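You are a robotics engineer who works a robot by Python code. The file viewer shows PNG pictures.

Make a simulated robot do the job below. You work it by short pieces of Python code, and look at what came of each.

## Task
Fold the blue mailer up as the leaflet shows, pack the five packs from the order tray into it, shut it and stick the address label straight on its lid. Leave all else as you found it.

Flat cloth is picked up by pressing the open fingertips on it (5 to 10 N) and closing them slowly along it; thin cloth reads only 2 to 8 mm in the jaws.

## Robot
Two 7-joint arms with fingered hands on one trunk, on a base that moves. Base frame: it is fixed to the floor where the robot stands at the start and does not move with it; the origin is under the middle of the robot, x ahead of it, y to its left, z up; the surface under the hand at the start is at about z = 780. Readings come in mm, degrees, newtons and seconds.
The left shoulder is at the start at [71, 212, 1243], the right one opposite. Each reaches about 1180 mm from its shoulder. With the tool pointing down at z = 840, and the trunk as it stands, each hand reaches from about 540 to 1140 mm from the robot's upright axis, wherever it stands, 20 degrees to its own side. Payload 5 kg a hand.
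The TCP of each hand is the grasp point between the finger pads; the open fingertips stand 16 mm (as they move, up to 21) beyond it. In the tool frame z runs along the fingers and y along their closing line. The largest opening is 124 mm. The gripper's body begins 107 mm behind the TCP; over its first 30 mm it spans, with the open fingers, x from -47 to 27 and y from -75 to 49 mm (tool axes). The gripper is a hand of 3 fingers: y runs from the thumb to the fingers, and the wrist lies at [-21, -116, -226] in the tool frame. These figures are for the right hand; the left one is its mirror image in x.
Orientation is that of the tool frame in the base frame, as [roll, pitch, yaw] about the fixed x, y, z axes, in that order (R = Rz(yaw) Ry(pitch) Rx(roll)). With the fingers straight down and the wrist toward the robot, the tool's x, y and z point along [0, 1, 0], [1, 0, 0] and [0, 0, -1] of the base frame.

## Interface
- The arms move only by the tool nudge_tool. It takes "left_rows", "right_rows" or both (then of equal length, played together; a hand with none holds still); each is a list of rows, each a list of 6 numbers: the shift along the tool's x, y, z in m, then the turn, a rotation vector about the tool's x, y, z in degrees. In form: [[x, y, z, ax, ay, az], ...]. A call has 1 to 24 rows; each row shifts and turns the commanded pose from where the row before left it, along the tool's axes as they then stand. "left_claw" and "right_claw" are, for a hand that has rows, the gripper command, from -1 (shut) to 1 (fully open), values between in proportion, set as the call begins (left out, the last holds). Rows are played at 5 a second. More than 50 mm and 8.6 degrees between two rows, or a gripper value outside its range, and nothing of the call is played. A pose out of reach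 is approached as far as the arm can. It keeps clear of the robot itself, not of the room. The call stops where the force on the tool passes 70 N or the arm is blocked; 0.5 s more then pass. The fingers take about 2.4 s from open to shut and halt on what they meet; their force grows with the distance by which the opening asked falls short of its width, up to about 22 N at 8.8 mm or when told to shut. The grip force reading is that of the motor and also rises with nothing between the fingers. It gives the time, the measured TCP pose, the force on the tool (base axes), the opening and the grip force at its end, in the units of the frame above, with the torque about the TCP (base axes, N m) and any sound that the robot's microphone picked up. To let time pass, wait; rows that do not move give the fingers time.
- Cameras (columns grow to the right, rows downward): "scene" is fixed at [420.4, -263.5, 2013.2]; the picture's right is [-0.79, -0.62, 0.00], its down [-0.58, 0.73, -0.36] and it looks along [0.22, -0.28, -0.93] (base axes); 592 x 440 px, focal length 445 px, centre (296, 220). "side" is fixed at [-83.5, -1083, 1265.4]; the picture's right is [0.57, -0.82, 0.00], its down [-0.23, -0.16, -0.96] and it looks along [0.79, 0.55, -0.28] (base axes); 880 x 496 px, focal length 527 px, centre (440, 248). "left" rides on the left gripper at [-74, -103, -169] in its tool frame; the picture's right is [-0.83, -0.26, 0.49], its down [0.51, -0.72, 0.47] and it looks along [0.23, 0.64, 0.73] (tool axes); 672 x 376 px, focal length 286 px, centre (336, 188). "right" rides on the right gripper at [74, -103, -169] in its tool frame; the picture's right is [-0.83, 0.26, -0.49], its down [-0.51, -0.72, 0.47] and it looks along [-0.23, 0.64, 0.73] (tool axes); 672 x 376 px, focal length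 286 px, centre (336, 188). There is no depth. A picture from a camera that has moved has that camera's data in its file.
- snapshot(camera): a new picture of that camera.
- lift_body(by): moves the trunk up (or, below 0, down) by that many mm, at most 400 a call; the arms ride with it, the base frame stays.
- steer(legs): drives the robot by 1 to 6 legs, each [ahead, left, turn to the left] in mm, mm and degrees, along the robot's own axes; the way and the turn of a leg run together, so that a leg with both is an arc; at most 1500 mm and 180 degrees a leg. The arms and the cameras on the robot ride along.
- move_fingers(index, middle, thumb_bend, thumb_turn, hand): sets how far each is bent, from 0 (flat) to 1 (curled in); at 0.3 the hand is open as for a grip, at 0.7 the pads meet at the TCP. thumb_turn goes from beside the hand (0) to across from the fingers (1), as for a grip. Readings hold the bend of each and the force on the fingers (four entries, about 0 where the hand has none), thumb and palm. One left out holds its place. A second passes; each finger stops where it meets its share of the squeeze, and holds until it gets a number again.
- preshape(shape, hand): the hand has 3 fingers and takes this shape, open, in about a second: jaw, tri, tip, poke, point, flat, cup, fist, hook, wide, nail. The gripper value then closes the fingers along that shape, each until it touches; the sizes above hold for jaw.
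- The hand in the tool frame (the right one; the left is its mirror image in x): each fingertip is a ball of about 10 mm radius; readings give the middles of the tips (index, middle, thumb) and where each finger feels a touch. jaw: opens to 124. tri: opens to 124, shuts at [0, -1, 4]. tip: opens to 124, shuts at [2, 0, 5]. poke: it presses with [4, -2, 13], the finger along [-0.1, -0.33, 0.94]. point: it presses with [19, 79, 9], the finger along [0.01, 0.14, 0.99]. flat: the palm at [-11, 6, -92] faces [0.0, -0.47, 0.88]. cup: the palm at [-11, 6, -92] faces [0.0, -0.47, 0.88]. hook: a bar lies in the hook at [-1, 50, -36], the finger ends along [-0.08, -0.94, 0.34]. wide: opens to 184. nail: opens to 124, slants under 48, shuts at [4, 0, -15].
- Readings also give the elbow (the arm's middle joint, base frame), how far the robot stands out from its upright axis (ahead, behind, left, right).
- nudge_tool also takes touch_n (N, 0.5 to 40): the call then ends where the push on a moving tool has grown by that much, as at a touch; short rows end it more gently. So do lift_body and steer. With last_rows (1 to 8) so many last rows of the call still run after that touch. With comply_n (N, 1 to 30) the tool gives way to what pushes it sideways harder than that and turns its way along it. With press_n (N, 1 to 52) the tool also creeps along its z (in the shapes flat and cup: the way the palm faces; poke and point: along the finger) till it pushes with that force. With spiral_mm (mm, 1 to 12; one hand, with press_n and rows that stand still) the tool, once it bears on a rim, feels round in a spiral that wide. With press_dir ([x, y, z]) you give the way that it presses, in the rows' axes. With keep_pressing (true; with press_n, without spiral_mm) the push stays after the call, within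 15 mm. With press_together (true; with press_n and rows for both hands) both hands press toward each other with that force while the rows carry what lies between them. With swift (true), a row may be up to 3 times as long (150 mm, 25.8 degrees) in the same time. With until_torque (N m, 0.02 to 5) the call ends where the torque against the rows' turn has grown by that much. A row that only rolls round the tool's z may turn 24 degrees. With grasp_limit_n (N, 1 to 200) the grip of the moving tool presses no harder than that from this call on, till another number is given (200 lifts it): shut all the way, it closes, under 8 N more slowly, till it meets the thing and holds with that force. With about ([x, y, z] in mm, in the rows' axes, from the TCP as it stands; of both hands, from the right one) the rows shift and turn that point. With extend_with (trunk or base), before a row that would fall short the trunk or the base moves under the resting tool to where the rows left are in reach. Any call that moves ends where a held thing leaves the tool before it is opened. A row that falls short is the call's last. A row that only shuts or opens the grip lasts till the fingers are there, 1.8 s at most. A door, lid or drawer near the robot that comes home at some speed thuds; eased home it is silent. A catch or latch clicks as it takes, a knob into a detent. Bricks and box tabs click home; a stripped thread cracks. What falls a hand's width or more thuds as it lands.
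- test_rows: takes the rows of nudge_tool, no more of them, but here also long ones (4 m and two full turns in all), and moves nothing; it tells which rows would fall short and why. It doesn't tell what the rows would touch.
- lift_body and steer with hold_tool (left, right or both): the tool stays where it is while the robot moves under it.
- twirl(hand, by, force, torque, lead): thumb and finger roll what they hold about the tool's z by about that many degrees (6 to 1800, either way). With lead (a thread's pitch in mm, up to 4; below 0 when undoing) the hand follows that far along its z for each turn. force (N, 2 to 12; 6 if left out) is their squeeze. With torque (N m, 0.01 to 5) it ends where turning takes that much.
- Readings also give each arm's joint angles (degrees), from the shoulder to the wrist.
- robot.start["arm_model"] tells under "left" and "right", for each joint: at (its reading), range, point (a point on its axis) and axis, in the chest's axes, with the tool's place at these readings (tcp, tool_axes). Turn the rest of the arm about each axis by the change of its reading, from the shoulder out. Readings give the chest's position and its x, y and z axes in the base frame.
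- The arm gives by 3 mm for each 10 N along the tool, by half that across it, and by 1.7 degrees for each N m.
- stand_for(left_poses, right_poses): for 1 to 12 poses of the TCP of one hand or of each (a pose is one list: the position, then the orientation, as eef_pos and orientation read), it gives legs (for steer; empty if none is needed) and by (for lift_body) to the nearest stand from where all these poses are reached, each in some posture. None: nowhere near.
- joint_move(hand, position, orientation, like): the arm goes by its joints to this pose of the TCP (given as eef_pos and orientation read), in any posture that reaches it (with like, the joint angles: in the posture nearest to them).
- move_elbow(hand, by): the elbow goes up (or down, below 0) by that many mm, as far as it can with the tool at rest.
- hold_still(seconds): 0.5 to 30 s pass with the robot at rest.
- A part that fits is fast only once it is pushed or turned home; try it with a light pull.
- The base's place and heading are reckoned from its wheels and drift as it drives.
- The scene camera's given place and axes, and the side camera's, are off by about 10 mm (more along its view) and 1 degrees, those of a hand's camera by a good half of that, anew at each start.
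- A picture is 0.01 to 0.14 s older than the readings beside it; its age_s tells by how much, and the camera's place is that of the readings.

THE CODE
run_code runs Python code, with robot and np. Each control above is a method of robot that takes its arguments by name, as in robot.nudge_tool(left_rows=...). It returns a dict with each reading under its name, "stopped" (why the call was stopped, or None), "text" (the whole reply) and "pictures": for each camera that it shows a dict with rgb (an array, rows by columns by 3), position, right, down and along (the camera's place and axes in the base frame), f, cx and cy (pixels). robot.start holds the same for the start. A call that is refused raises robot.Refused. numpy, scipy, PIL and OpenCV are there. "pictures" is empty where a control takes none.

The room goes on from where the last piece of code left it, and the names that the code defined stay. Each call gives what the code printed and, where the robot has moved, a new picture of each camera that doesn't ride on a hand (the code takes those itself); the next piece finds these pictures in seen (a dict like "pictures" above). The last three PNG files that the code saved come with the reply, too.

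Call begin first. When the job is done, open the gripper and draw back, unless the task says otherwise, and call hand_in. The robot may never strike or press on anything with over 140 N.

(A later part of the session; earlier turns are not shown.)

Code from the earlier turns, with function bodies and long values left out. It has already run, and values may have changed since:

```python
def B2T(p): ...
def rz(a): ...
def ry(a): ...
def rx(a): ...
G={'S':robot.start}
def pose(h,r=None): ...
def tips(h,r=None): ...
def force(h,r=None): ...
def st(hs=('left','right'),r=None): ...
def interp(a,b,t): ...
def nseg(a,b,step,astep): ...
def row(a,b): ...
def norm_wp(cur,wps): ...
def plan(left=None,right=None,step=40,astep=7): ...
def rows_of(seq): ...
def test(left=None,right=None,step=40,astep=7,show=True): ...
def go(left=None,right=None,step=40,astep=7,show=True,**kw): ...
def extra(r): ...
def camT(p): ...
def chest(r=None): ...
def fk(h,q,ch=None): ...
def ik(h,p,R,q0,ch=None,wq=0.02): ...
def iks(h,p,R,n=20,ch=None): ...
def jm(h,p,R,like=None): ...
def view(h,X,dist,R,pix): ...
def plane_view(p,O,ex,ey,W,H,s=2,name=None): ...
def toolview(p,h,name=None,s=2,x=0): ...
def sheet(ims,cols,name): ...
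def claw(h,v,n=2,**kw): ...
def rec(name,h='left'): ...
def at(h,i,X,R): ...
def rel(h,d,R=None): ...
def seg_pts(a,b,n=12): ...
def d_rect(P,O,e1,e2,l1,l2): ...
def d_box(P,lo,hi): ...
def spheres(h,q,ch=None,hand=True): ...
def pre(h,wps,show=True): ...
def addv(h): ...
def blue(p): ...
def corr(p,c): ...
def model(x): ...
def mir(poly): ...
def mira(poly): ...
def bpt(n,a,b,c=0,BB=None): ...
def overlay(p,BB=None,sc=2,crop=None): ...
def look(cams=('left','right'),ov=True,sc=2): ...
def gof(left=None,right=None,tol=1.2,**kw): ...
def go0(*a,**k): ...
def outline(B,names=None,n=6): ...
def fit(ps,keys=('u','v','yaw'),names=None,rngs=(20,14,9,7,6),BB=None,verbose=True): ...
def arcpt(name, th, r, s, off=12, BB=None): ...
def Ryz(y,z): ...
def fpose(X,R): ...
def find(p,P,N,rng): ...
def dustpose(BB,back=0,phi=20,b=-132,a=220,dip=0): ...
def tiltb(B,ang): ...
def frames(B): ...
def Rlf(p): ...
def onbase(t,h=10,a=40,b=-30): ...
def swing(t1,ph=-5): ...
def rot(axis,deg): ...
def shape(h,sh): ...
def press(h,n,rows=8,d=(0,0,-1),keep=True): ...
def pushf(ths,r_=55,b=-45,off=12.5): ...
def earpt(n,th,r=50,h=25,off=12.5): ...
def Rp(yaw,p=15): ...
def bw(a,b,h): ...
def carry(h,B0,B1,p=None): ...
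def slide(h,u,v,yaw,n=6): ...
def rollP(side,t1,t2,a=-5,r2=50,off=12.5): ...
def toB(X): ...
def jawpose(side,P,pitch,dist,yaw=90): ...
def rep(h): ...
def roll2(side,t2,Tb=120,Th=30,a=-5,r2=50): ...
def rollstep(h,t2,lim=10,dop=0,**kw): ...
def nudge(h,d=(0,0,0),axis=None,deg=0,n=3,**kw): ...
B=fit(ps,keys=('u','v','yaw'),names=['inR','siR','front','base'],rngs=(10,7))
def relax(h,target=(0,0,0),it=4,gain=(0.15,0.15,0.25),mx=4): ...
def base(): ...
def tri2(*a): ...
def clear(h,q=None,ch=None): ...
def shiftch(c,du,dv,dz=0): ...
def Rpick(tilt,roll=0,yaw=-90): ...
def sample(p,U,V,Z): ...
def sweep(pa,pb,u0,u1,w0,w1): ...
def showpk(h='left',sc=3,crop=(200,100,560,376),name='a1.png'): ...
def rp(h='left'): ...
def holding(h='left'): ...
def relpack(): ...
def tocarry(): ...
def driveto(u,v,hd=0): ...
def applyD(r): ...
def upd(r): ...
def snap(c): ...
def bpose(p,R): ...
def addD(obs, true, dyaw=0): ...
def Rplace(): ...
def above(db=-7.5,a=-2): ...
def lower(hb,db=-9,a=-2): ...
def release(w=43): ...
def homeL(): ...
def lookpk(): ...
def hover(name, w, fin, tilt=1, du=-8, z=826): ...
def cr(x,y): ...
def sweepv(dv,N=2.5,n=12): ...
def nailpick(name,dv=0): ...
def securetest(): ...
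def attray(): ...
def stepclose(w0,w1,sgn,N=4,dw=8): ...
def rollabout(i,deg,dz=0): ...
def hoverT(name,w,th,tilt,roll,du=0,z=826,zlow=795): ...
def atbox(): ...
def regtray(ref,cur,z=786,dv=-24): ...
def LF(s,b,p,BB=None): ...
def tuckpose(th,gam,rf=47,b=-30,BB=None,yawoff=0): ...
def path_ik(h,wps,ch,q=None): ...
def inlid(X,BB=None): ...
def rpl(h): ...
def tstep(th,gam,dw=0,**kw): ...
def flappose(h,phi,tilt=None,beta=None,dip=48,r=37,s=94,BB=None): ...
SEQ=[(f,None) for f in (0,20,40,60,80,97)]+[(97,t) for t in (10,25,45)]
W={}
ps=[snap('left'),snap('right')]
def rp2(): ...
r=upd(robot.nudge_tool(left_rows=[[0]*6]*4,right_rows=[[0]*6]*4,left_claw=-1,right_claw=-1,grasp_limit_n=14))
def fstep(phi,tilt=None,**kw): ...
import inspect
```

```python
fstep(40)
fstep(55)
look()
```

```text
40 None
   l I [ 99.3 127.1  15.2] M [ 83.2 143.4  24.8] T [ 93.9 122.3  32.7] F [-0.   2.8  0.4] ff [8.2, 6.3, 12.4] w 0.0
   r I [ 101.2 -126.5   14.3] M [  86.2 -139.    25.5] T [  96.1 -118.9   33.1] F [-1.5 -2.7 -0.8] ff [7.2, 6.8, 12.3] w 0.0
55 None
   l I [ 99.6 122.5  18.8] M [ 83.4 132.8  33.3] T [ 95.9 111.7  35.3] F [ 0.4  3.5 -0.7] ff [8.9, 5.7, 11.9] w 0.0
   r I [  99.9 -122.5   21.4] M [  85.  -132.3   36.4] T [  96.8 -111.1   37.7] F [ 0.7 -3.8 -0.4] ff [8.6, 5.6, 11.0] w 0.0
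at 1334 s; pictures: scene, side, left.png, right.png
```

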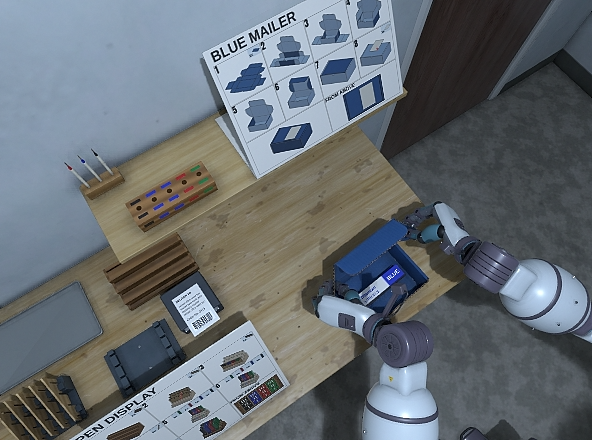

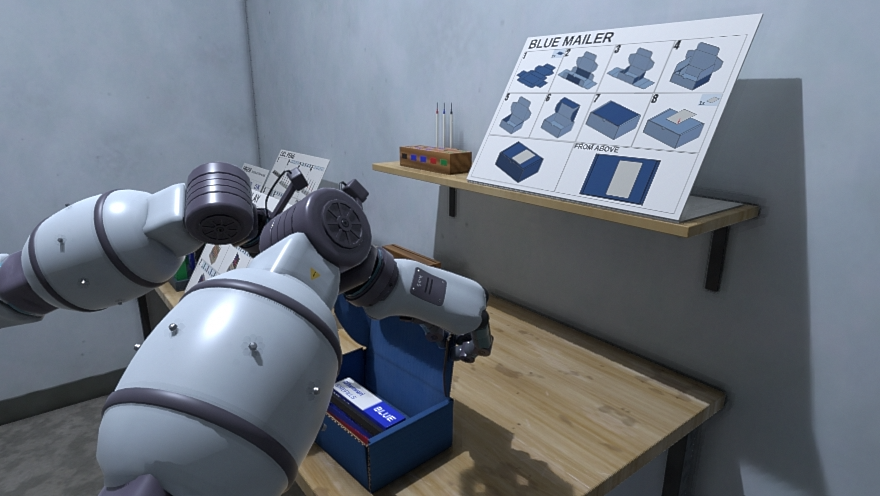

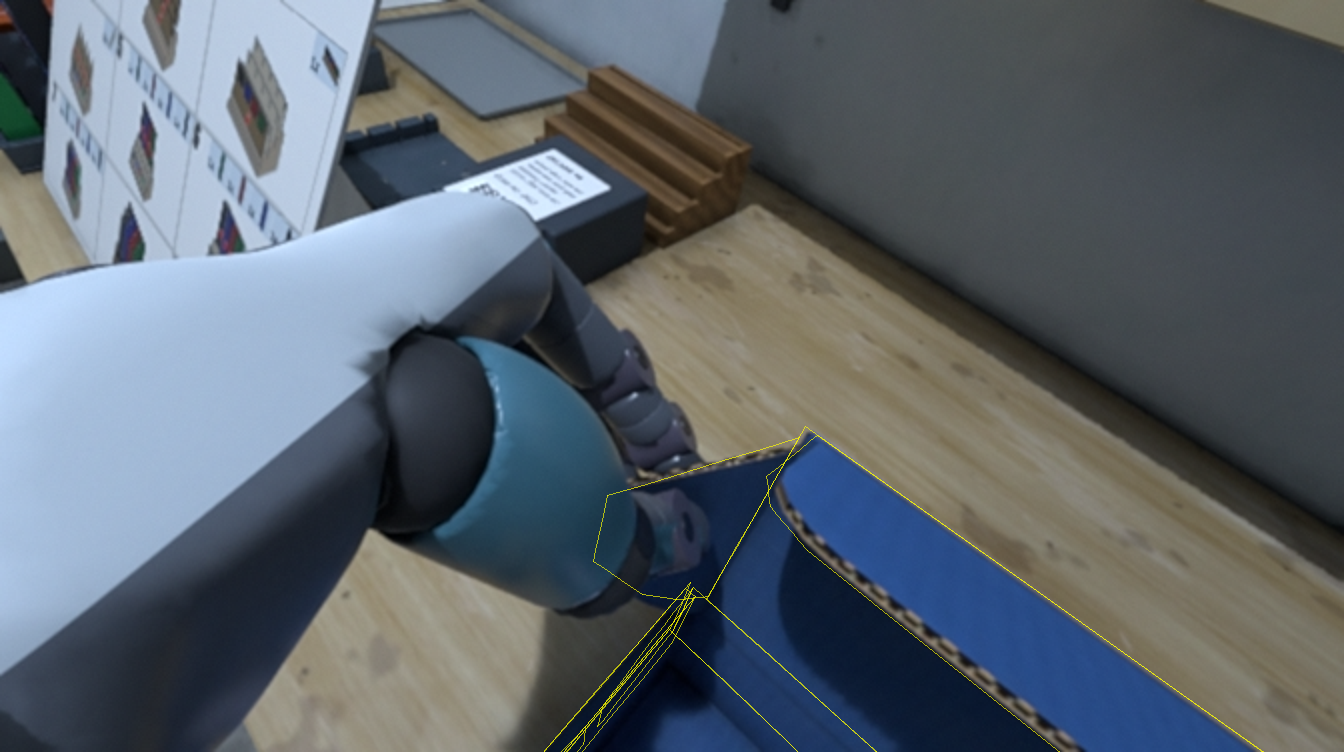

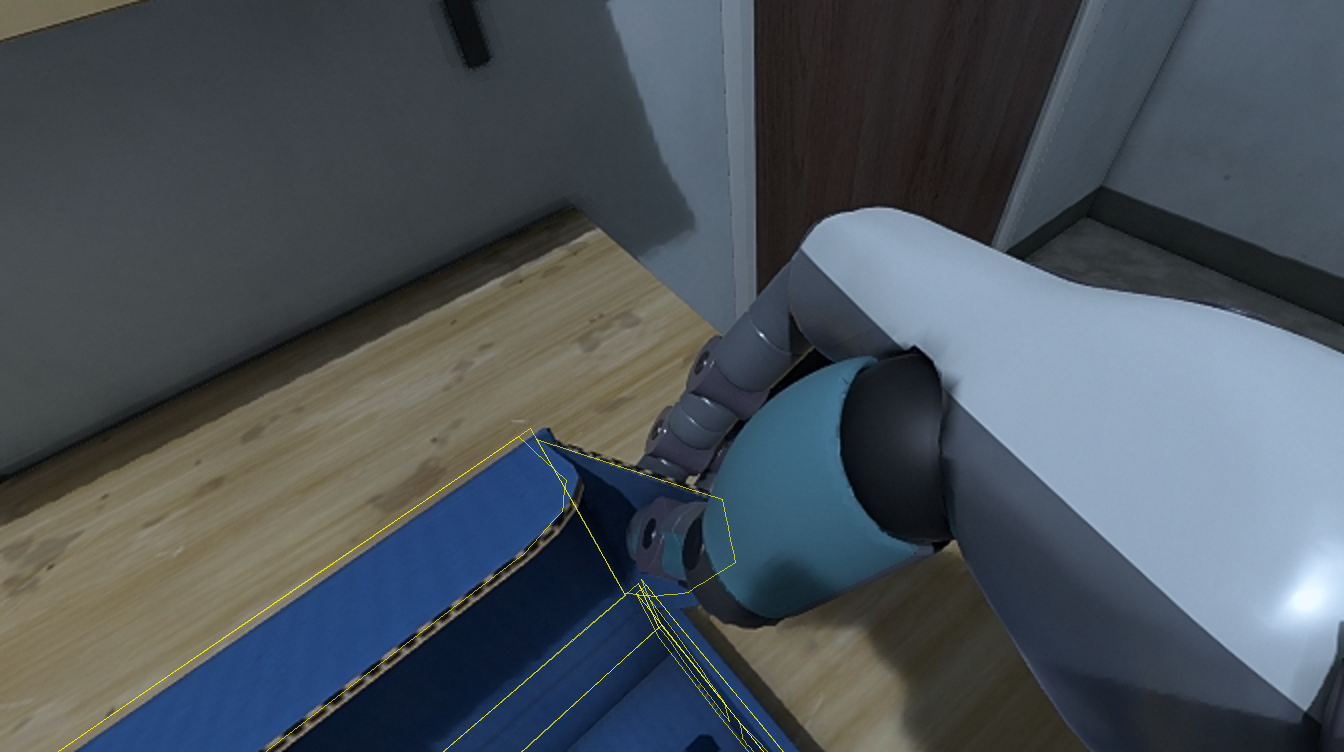

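```python
fstep(70)
fstep(85)
look()
```

```text
70 None
   l I [ 97.5 114.9  26.1] M [ 80.9 121.8  42.2] T [ 95.5 102.1  40.2] F [-0.3  3.3  0.6] ff [9.3, 5.8, 12.3] w 0.0
   r I [  97.7 -115.    25.5] M [  82.6 -120.6   43.6] T [  96.5 -100.2   41.6] F [-0.2 -4.1  0.9] ff [9.9, 5.3, 11.3] w 0.0
85 None
   l I [ 99.  108.   27.5] M [ 82.1 109.1  46. ] T [99.  90.3 40.3] F [ 0.2  5.5 -0.6] ff [12.8, 4.9, 12.3] w 0.0
   r I [  98.  -105.    28.1] M [  82.9 -105.4   45.8] T [ 97.7 -87.2  39.5] F [ 1.1 -5.2  1.2] ff [11.3, 8.7, 13.8] w 0.0
at 1337 s; pictures: scene, side, left.png, right.png
```

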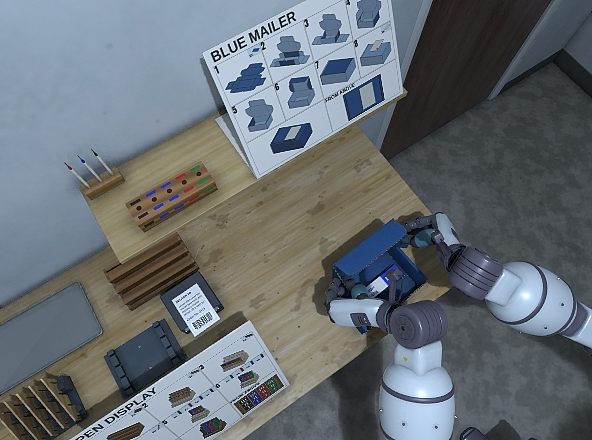

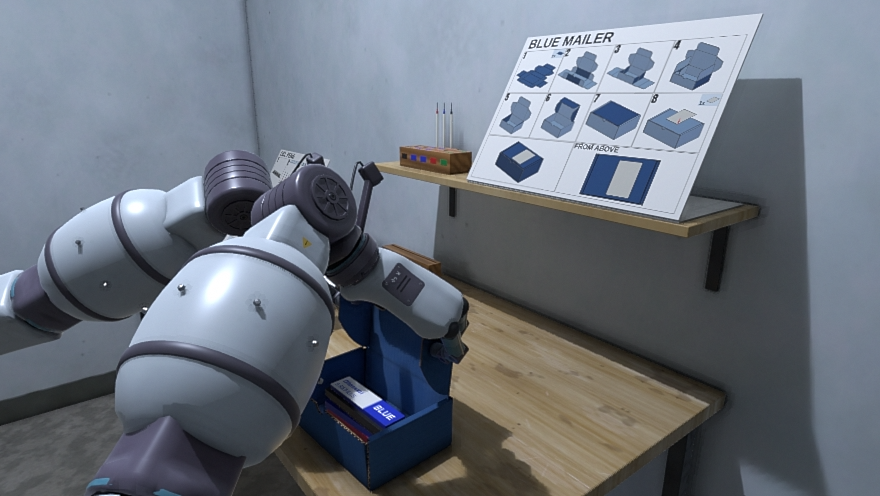

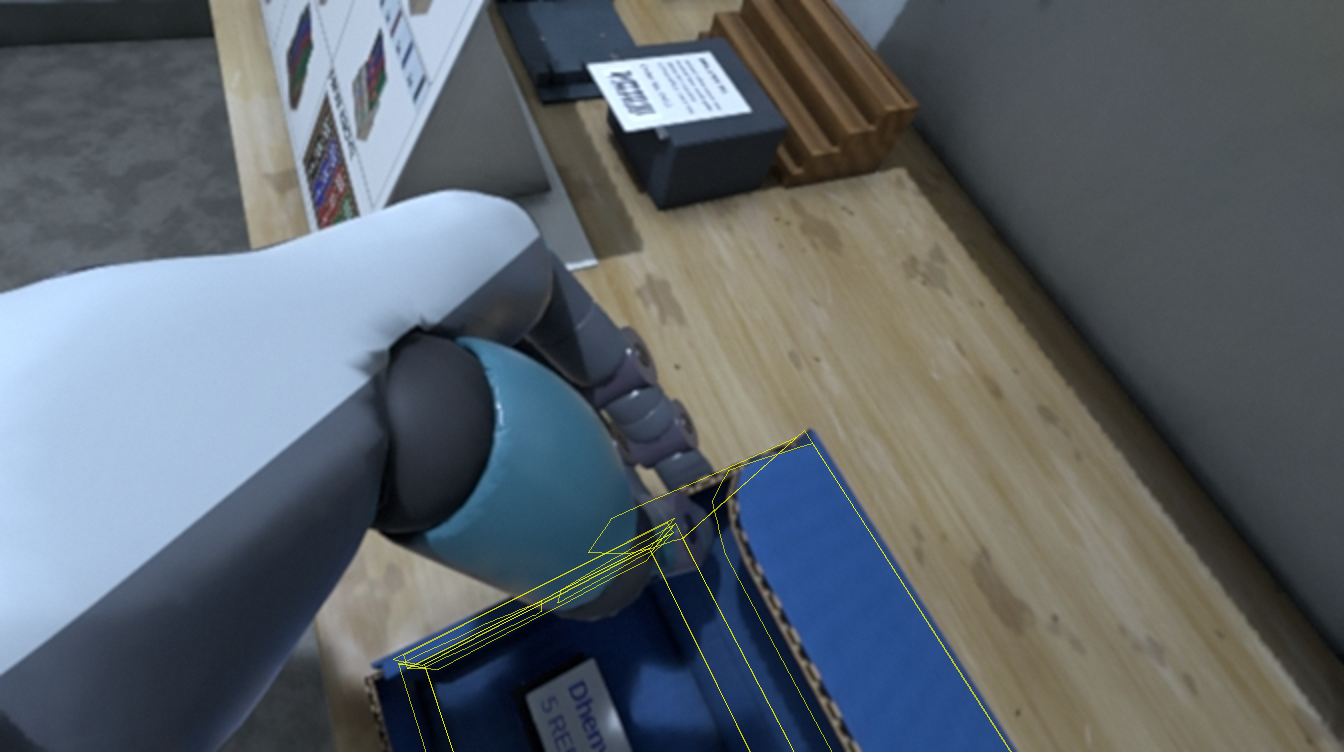

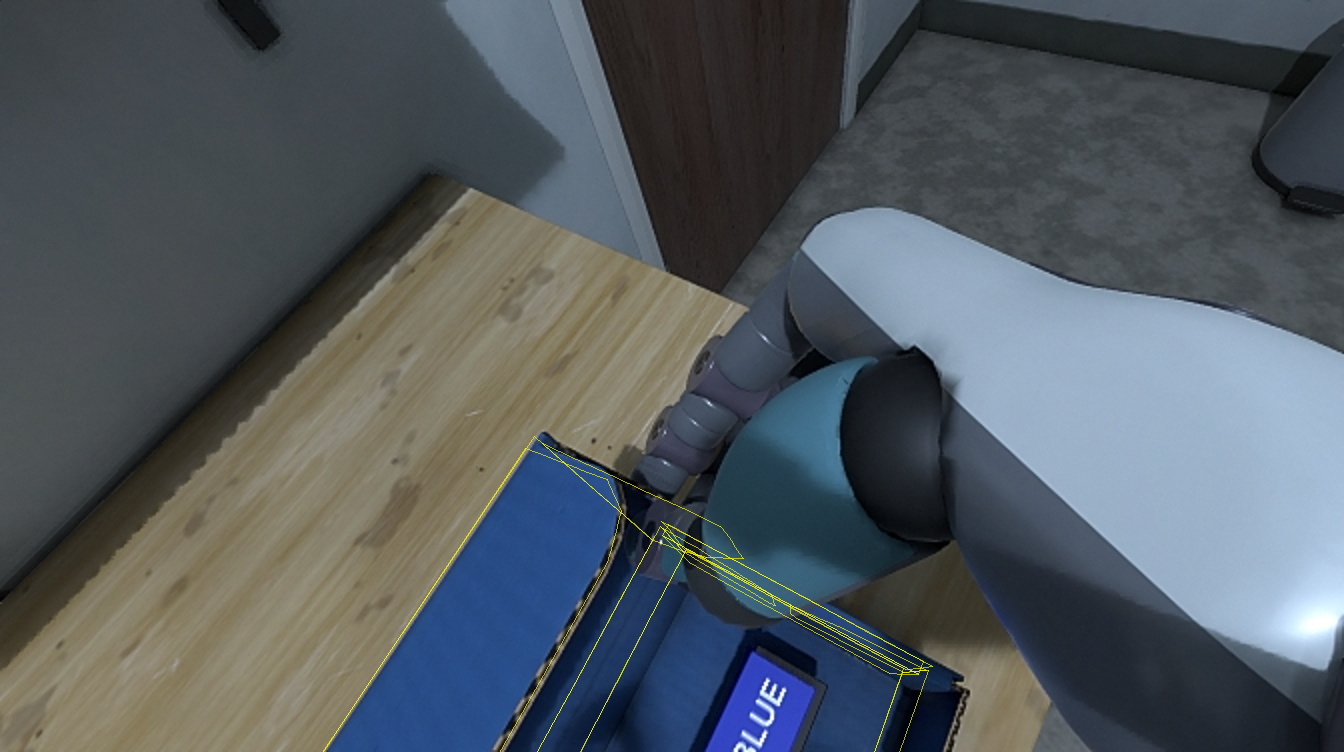

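```python
fstep(95)
look(ov=False)
G['lab2']=G['left']
```

```text
95 None
   l I [ 97.1 105.5  27.9] M [ 81.3 103.9  46.3] T [98.  86.2 39. ] F [0.2 6.8 1.8] ff [12.2, 7.8, 13.7] w 0.0
   r I [  96.9 -103.4   29.6] M [  81.  -102.4   47.2] T [ 98.5 -84.3  40.3] F [-1.3 -6.9  2. ] ff [9.8, 12.9, 16.1] w 0.2
at 1339 s; pictures: scene, side, left.png, right.png
```

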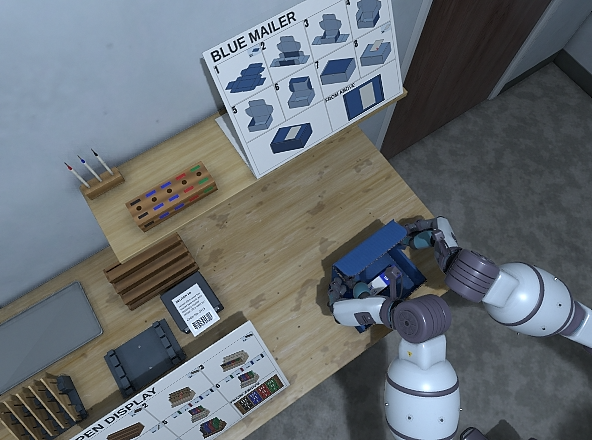

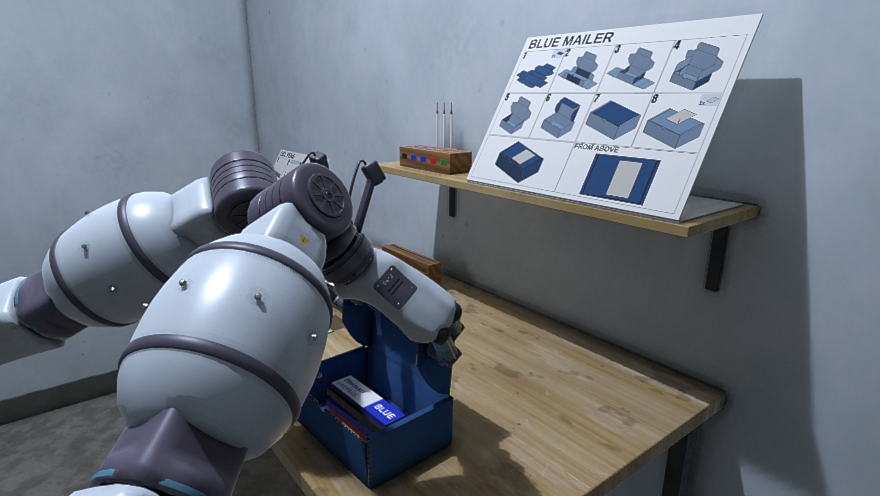

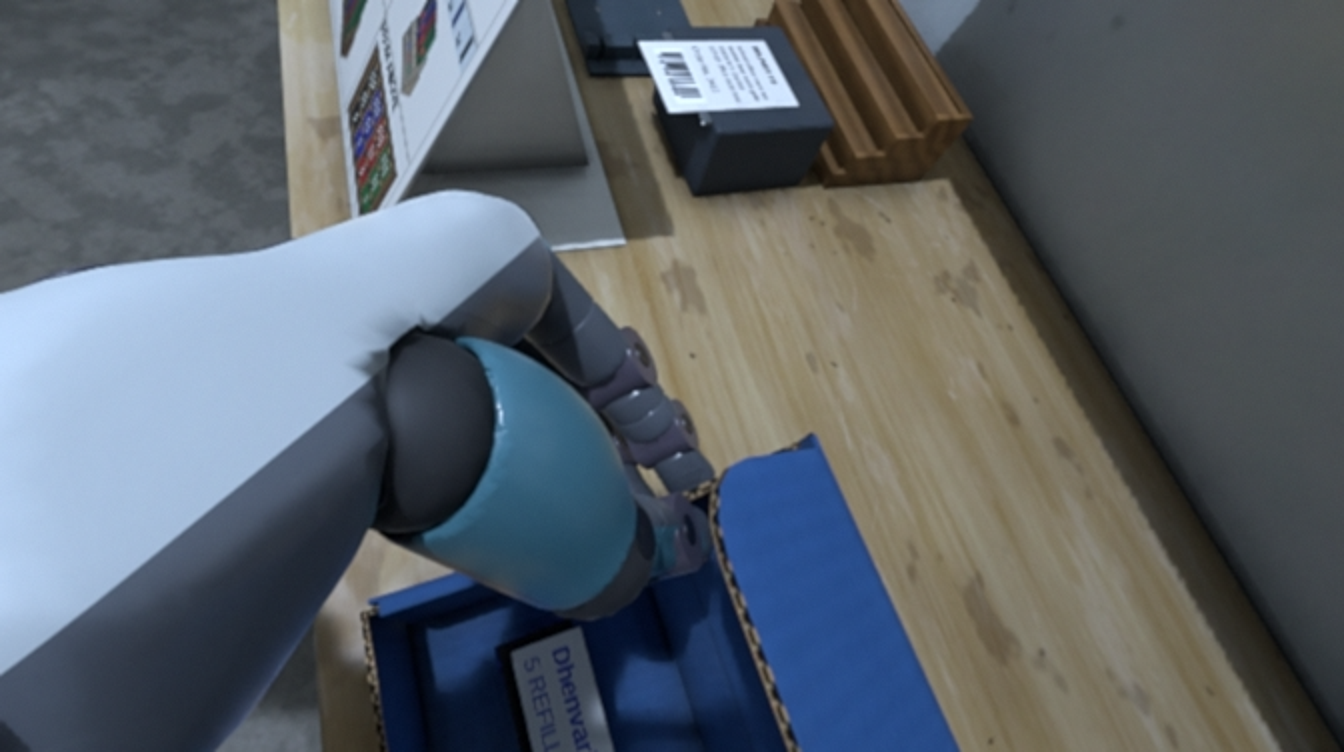

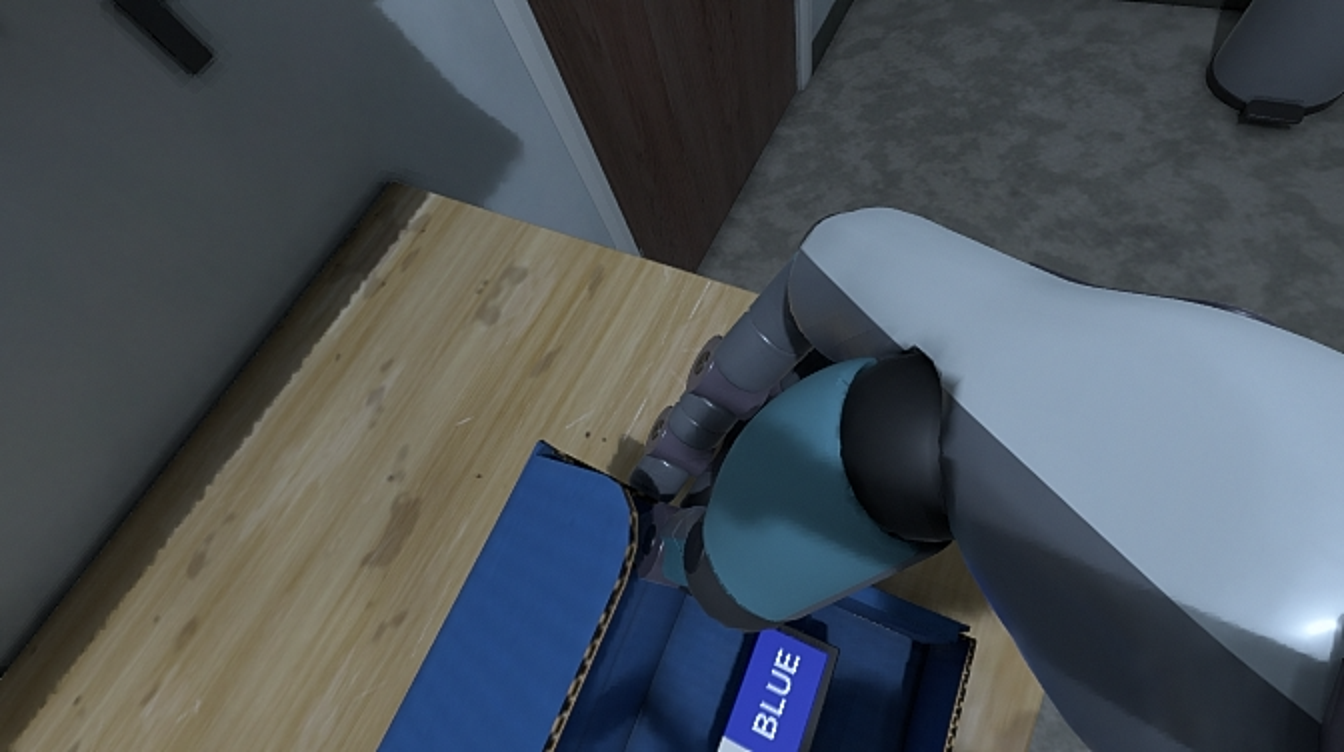

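```python
fstep(98)
fstep(98,5)
fstep(98,14)
look()
```

```text
98 None
   l I [ 95.1 102.6  28. ] M [ 79.6 101.7  45.6] T [96.3 84.  39.3] F [ 0.3 10.1 -0.1] ff [15.8, 8.5, 14.9] w 0.0
   r I [ 96.5 -99.9  28.4] M [ 80.  -98.8  44.9] T [ 98.4 -79.9  38.5] F [ -1.1 -10.    0.6] ff [12.5, 14.6, 17.4] w 0.9
98 5
   l I [ 95.  100.9  29. ] M [79.6 99.9 46.7] T [97.5 82.4 39.4] F [-0.3  9.7  1.1] ff [16.5, 8.1, 15.2] w 0.0
   r I [  97.5 -101.1   29.6] M [ 80.8 -99.4  46. ] T [ 99.3 -80.4  39.8] F [-0.2 -8.6  1.6] ff [11.5, 15.5, 17.9] w 1.1
98 14
   l I [ 96.9 102.1  27.8] M [ 79.5 100.8  45.9] T [97.5 83.4 38.7] F [-0.2  9.5  0.3] ff [15.8, 8.8, 15.3] w 0.0
   r I [  97.9 -100.3   28.7] M [ 81.3 -98.5  45.1] T [ 99.8 -79.6  38.8] F [-1.4 -9.2  3. ] ff [11.1, 16.1, 18.4] w 1.2
at 1344 s; pictures: scene, side, left.png, right.png
```

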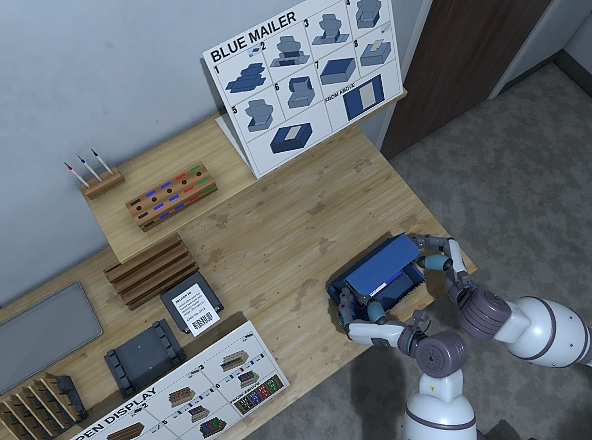

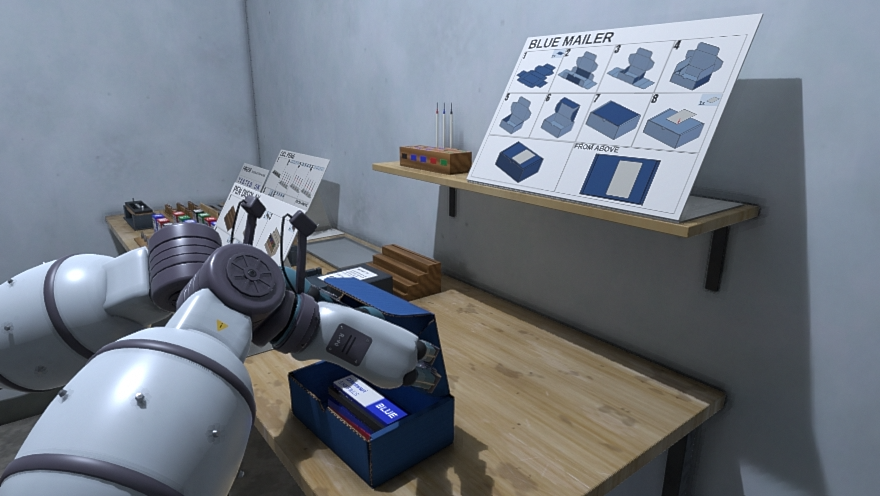

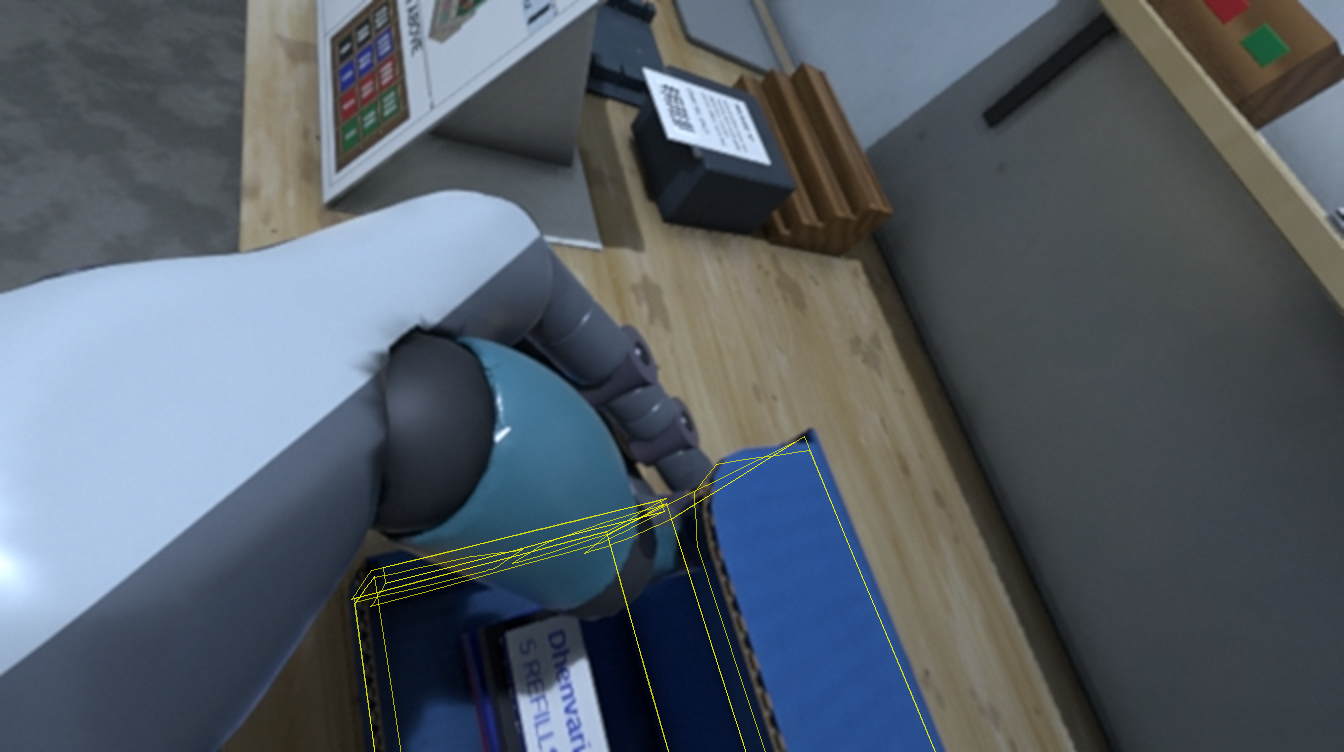

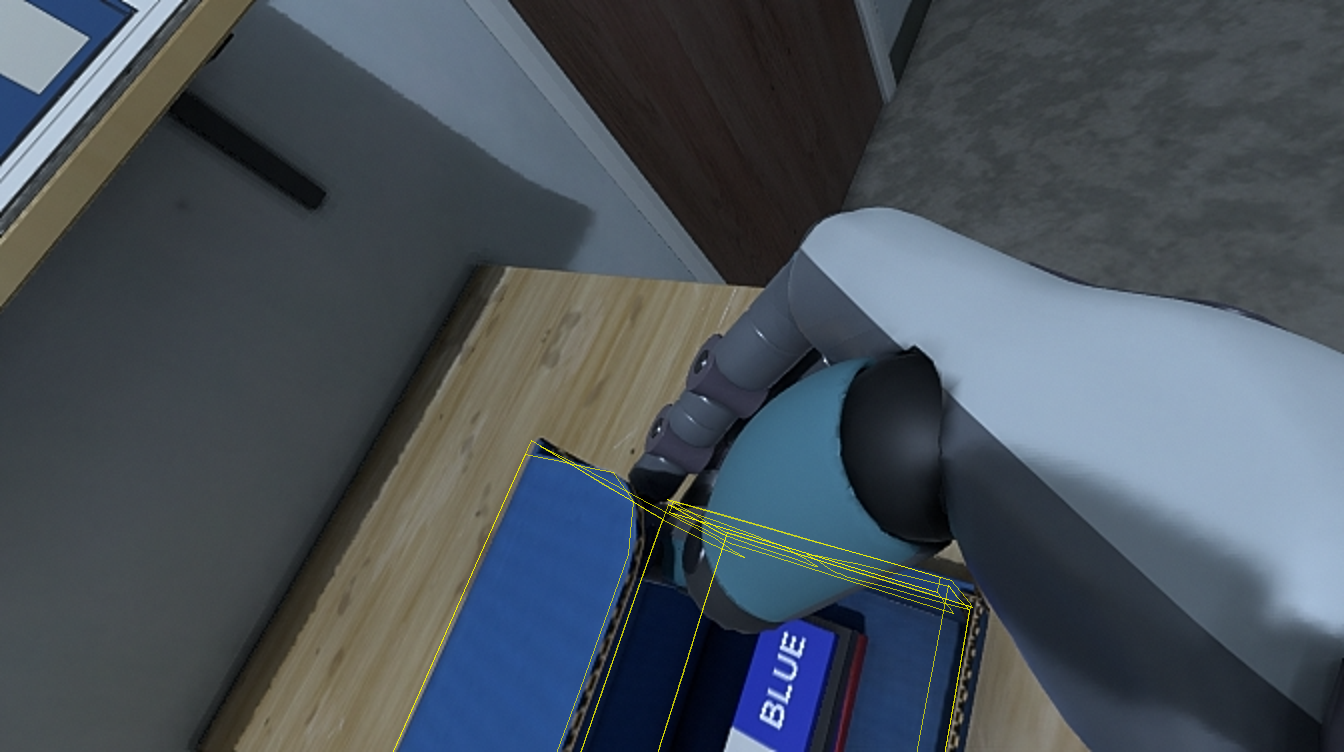

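```python
fstep(97,24)
from PIL import Image
p=snap('side');Image.fromarray(p['rgb'][260:496,260:500]).resize((960,944),Image.LANCZOS).save('side.png')
look(ov=False)
```

```text
97 24
   l I [ 96.6 102.3  26.2] M [ 80.4 102.4  46.3] T [97.5 84.3 38. ] F [-0.6  9.9 -0.3] ff [17.5, 6.1, 14.0] w 0.1
   r I [  96.9 -100.3   30.2] M [ 80.2 -98.8  46.5] T [100.2 -80.6  40.4] F [-1.6 -9.3  5.5] ff [12.6, 14.9, 17.7] w 1.4
at 1347 s; pictures: scene, side, side.png, left.png, right.png
```

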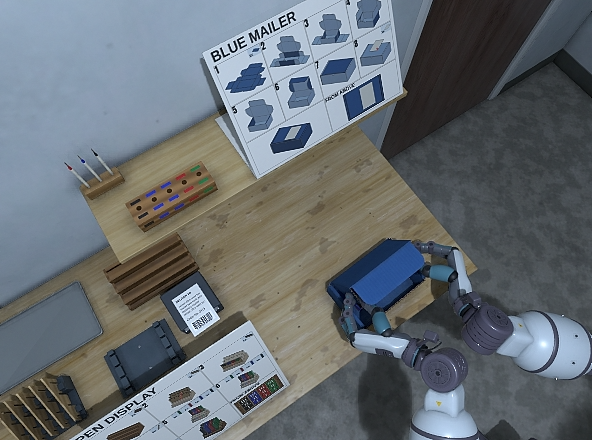

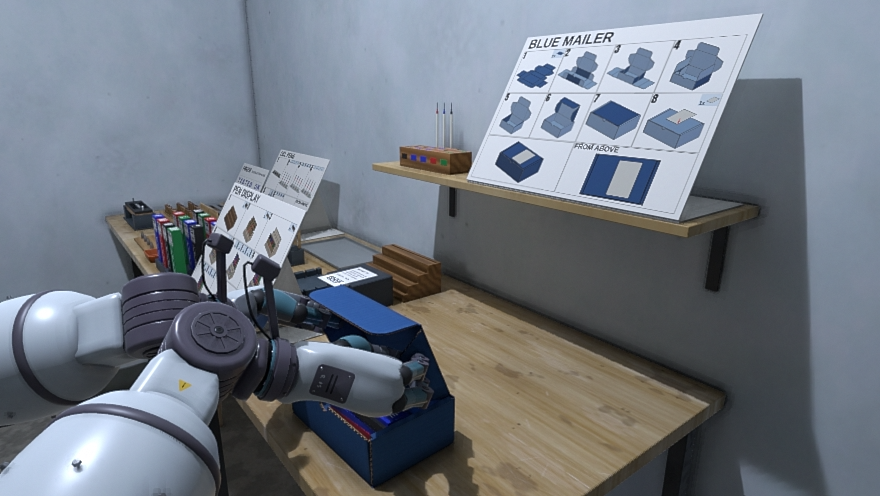

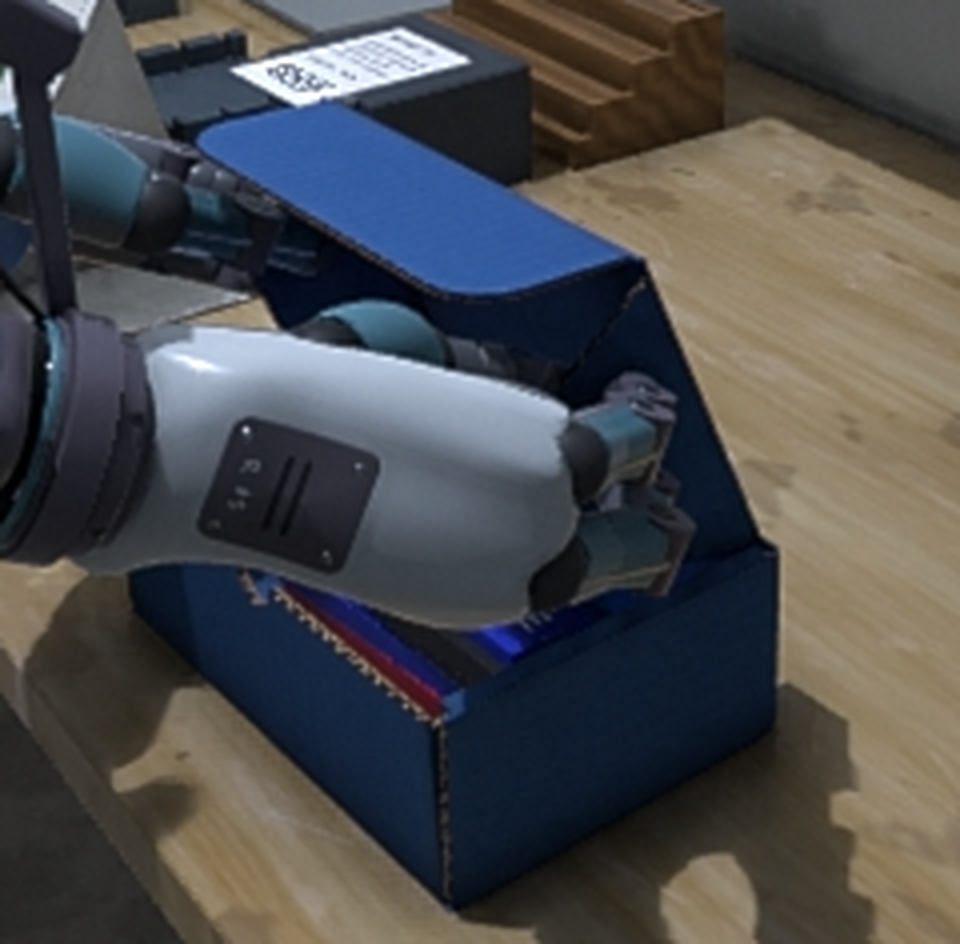

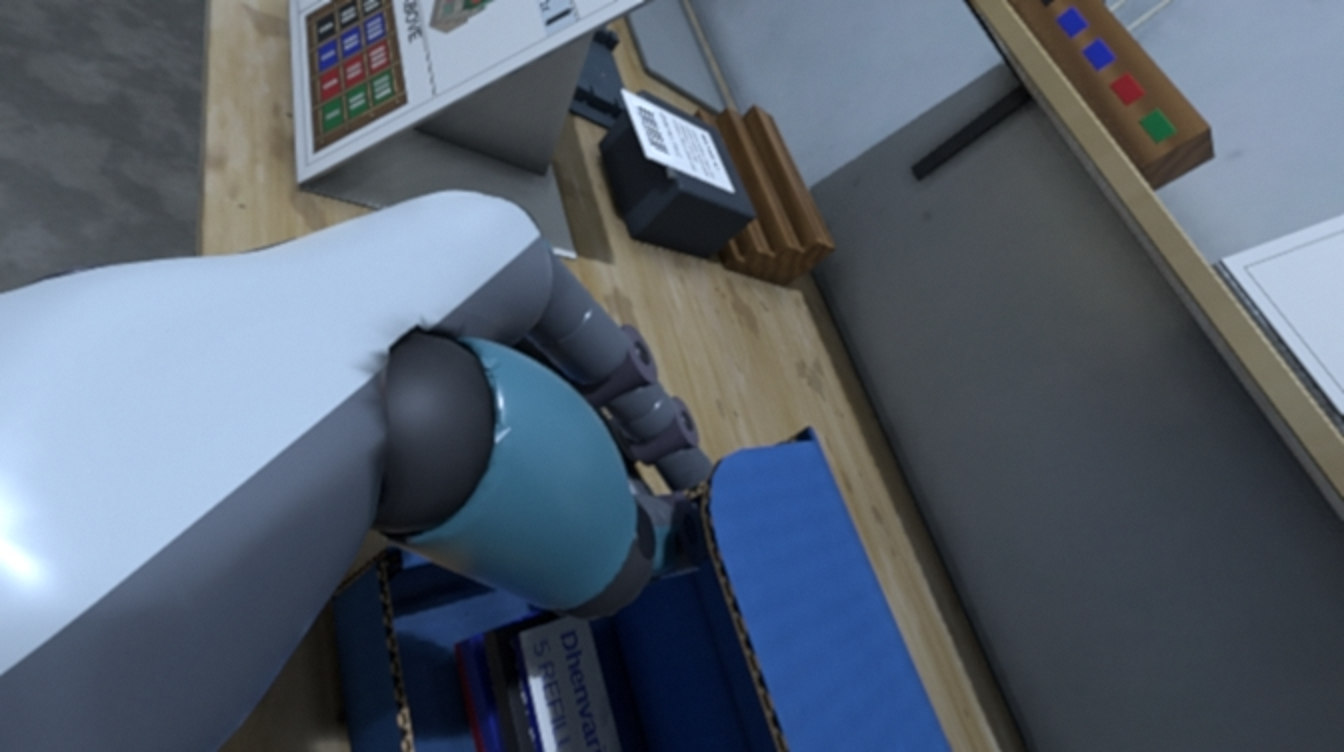

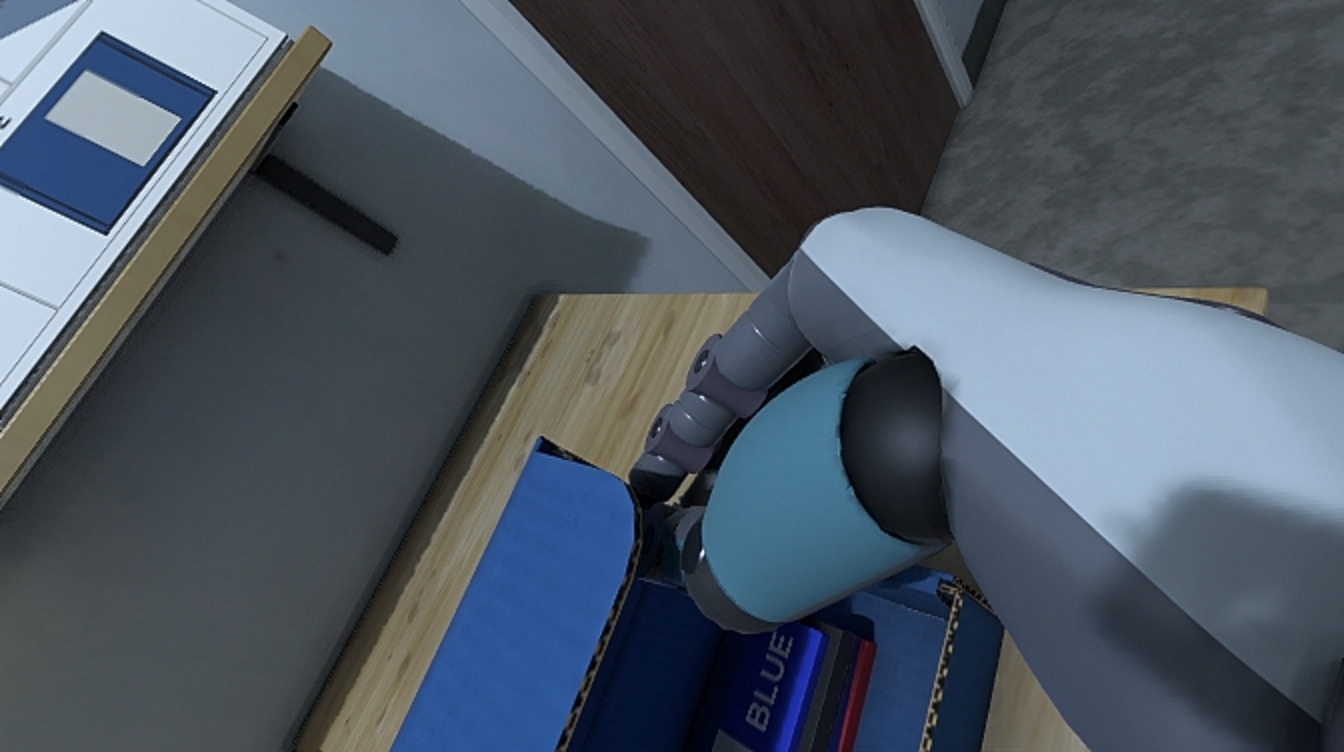

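```python
fstep(97,29)
fstep(97,34)
p=snap('side');Image.fromarray(p['rgb'][260:496,260:500]).resize((960,944),Image.LANCZOS).save('side.png')
look(ov=False)
for h in('left','right'):print(h,G['S'].get(h+'_joints') if isinstance(G['S'],dict) else '')
print([k for k in G['S']][:60])
```

```text
97 29
   l I [ 97.1 101.8  26.2] M [ 80.9 101.9  46.4] T [98.1 83.9 38.1] F [-0.6  9.9  0.4] ff [17.8, 6.5, 14.4] w 0.4
   r I [  98.7 -100.    26.4] M [ 81.2 -99.   45. ] T [101.2 -80.8  37.4] F [-0.3 -8.9  4. ] ff [12.6, 12.3, 16.3] w 1.0
97 34
   l I [ 97.4 102.9  27.4] M [ 79.1 101.1  45.3] T [97.7 83.5 38.9] F [-0.4  8.7  1.1] ff [16.7, 6.0, 13.9] w 0.4
   r I [ 97.3 -99.8  28.8] M [ 78.2 -99.   46.6] T [ 99.8 -80.7  39.9] F [-0.6 -8.5  4.8] ff [13.3, 10.5, 15.7] w 0.7
left None
right None
['stopped', 'text', 'clock', 'left_eef_pos', 'left_orientation', 'left_contact_force', 'left_mean force', 'left_torque', 'left_width', 'left_grip_force', 'left_shape', 'left_bend', 'left_finger forces', 'left_fingertips', 'left_touch', 'left_joint angles', 'left_elbow', 'right_eef_pos', 'right_orientation', 'right_contact_force', 'right_mean force', 'right_torque', 'right_width', 'right_grip_force', 'right_shape', 'right_bend', 'right_finger forces', 'right_fingertips', 'right_touch', 'right_joint angles', 'right_elbow', 'trunk travel left (down, up)', 'robot x, y, heading', 'stands out', 'chest position', 'chest axes', 'pictures']
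at 1350 s; pictures: scene, side, side.png, left.png, right.png
```

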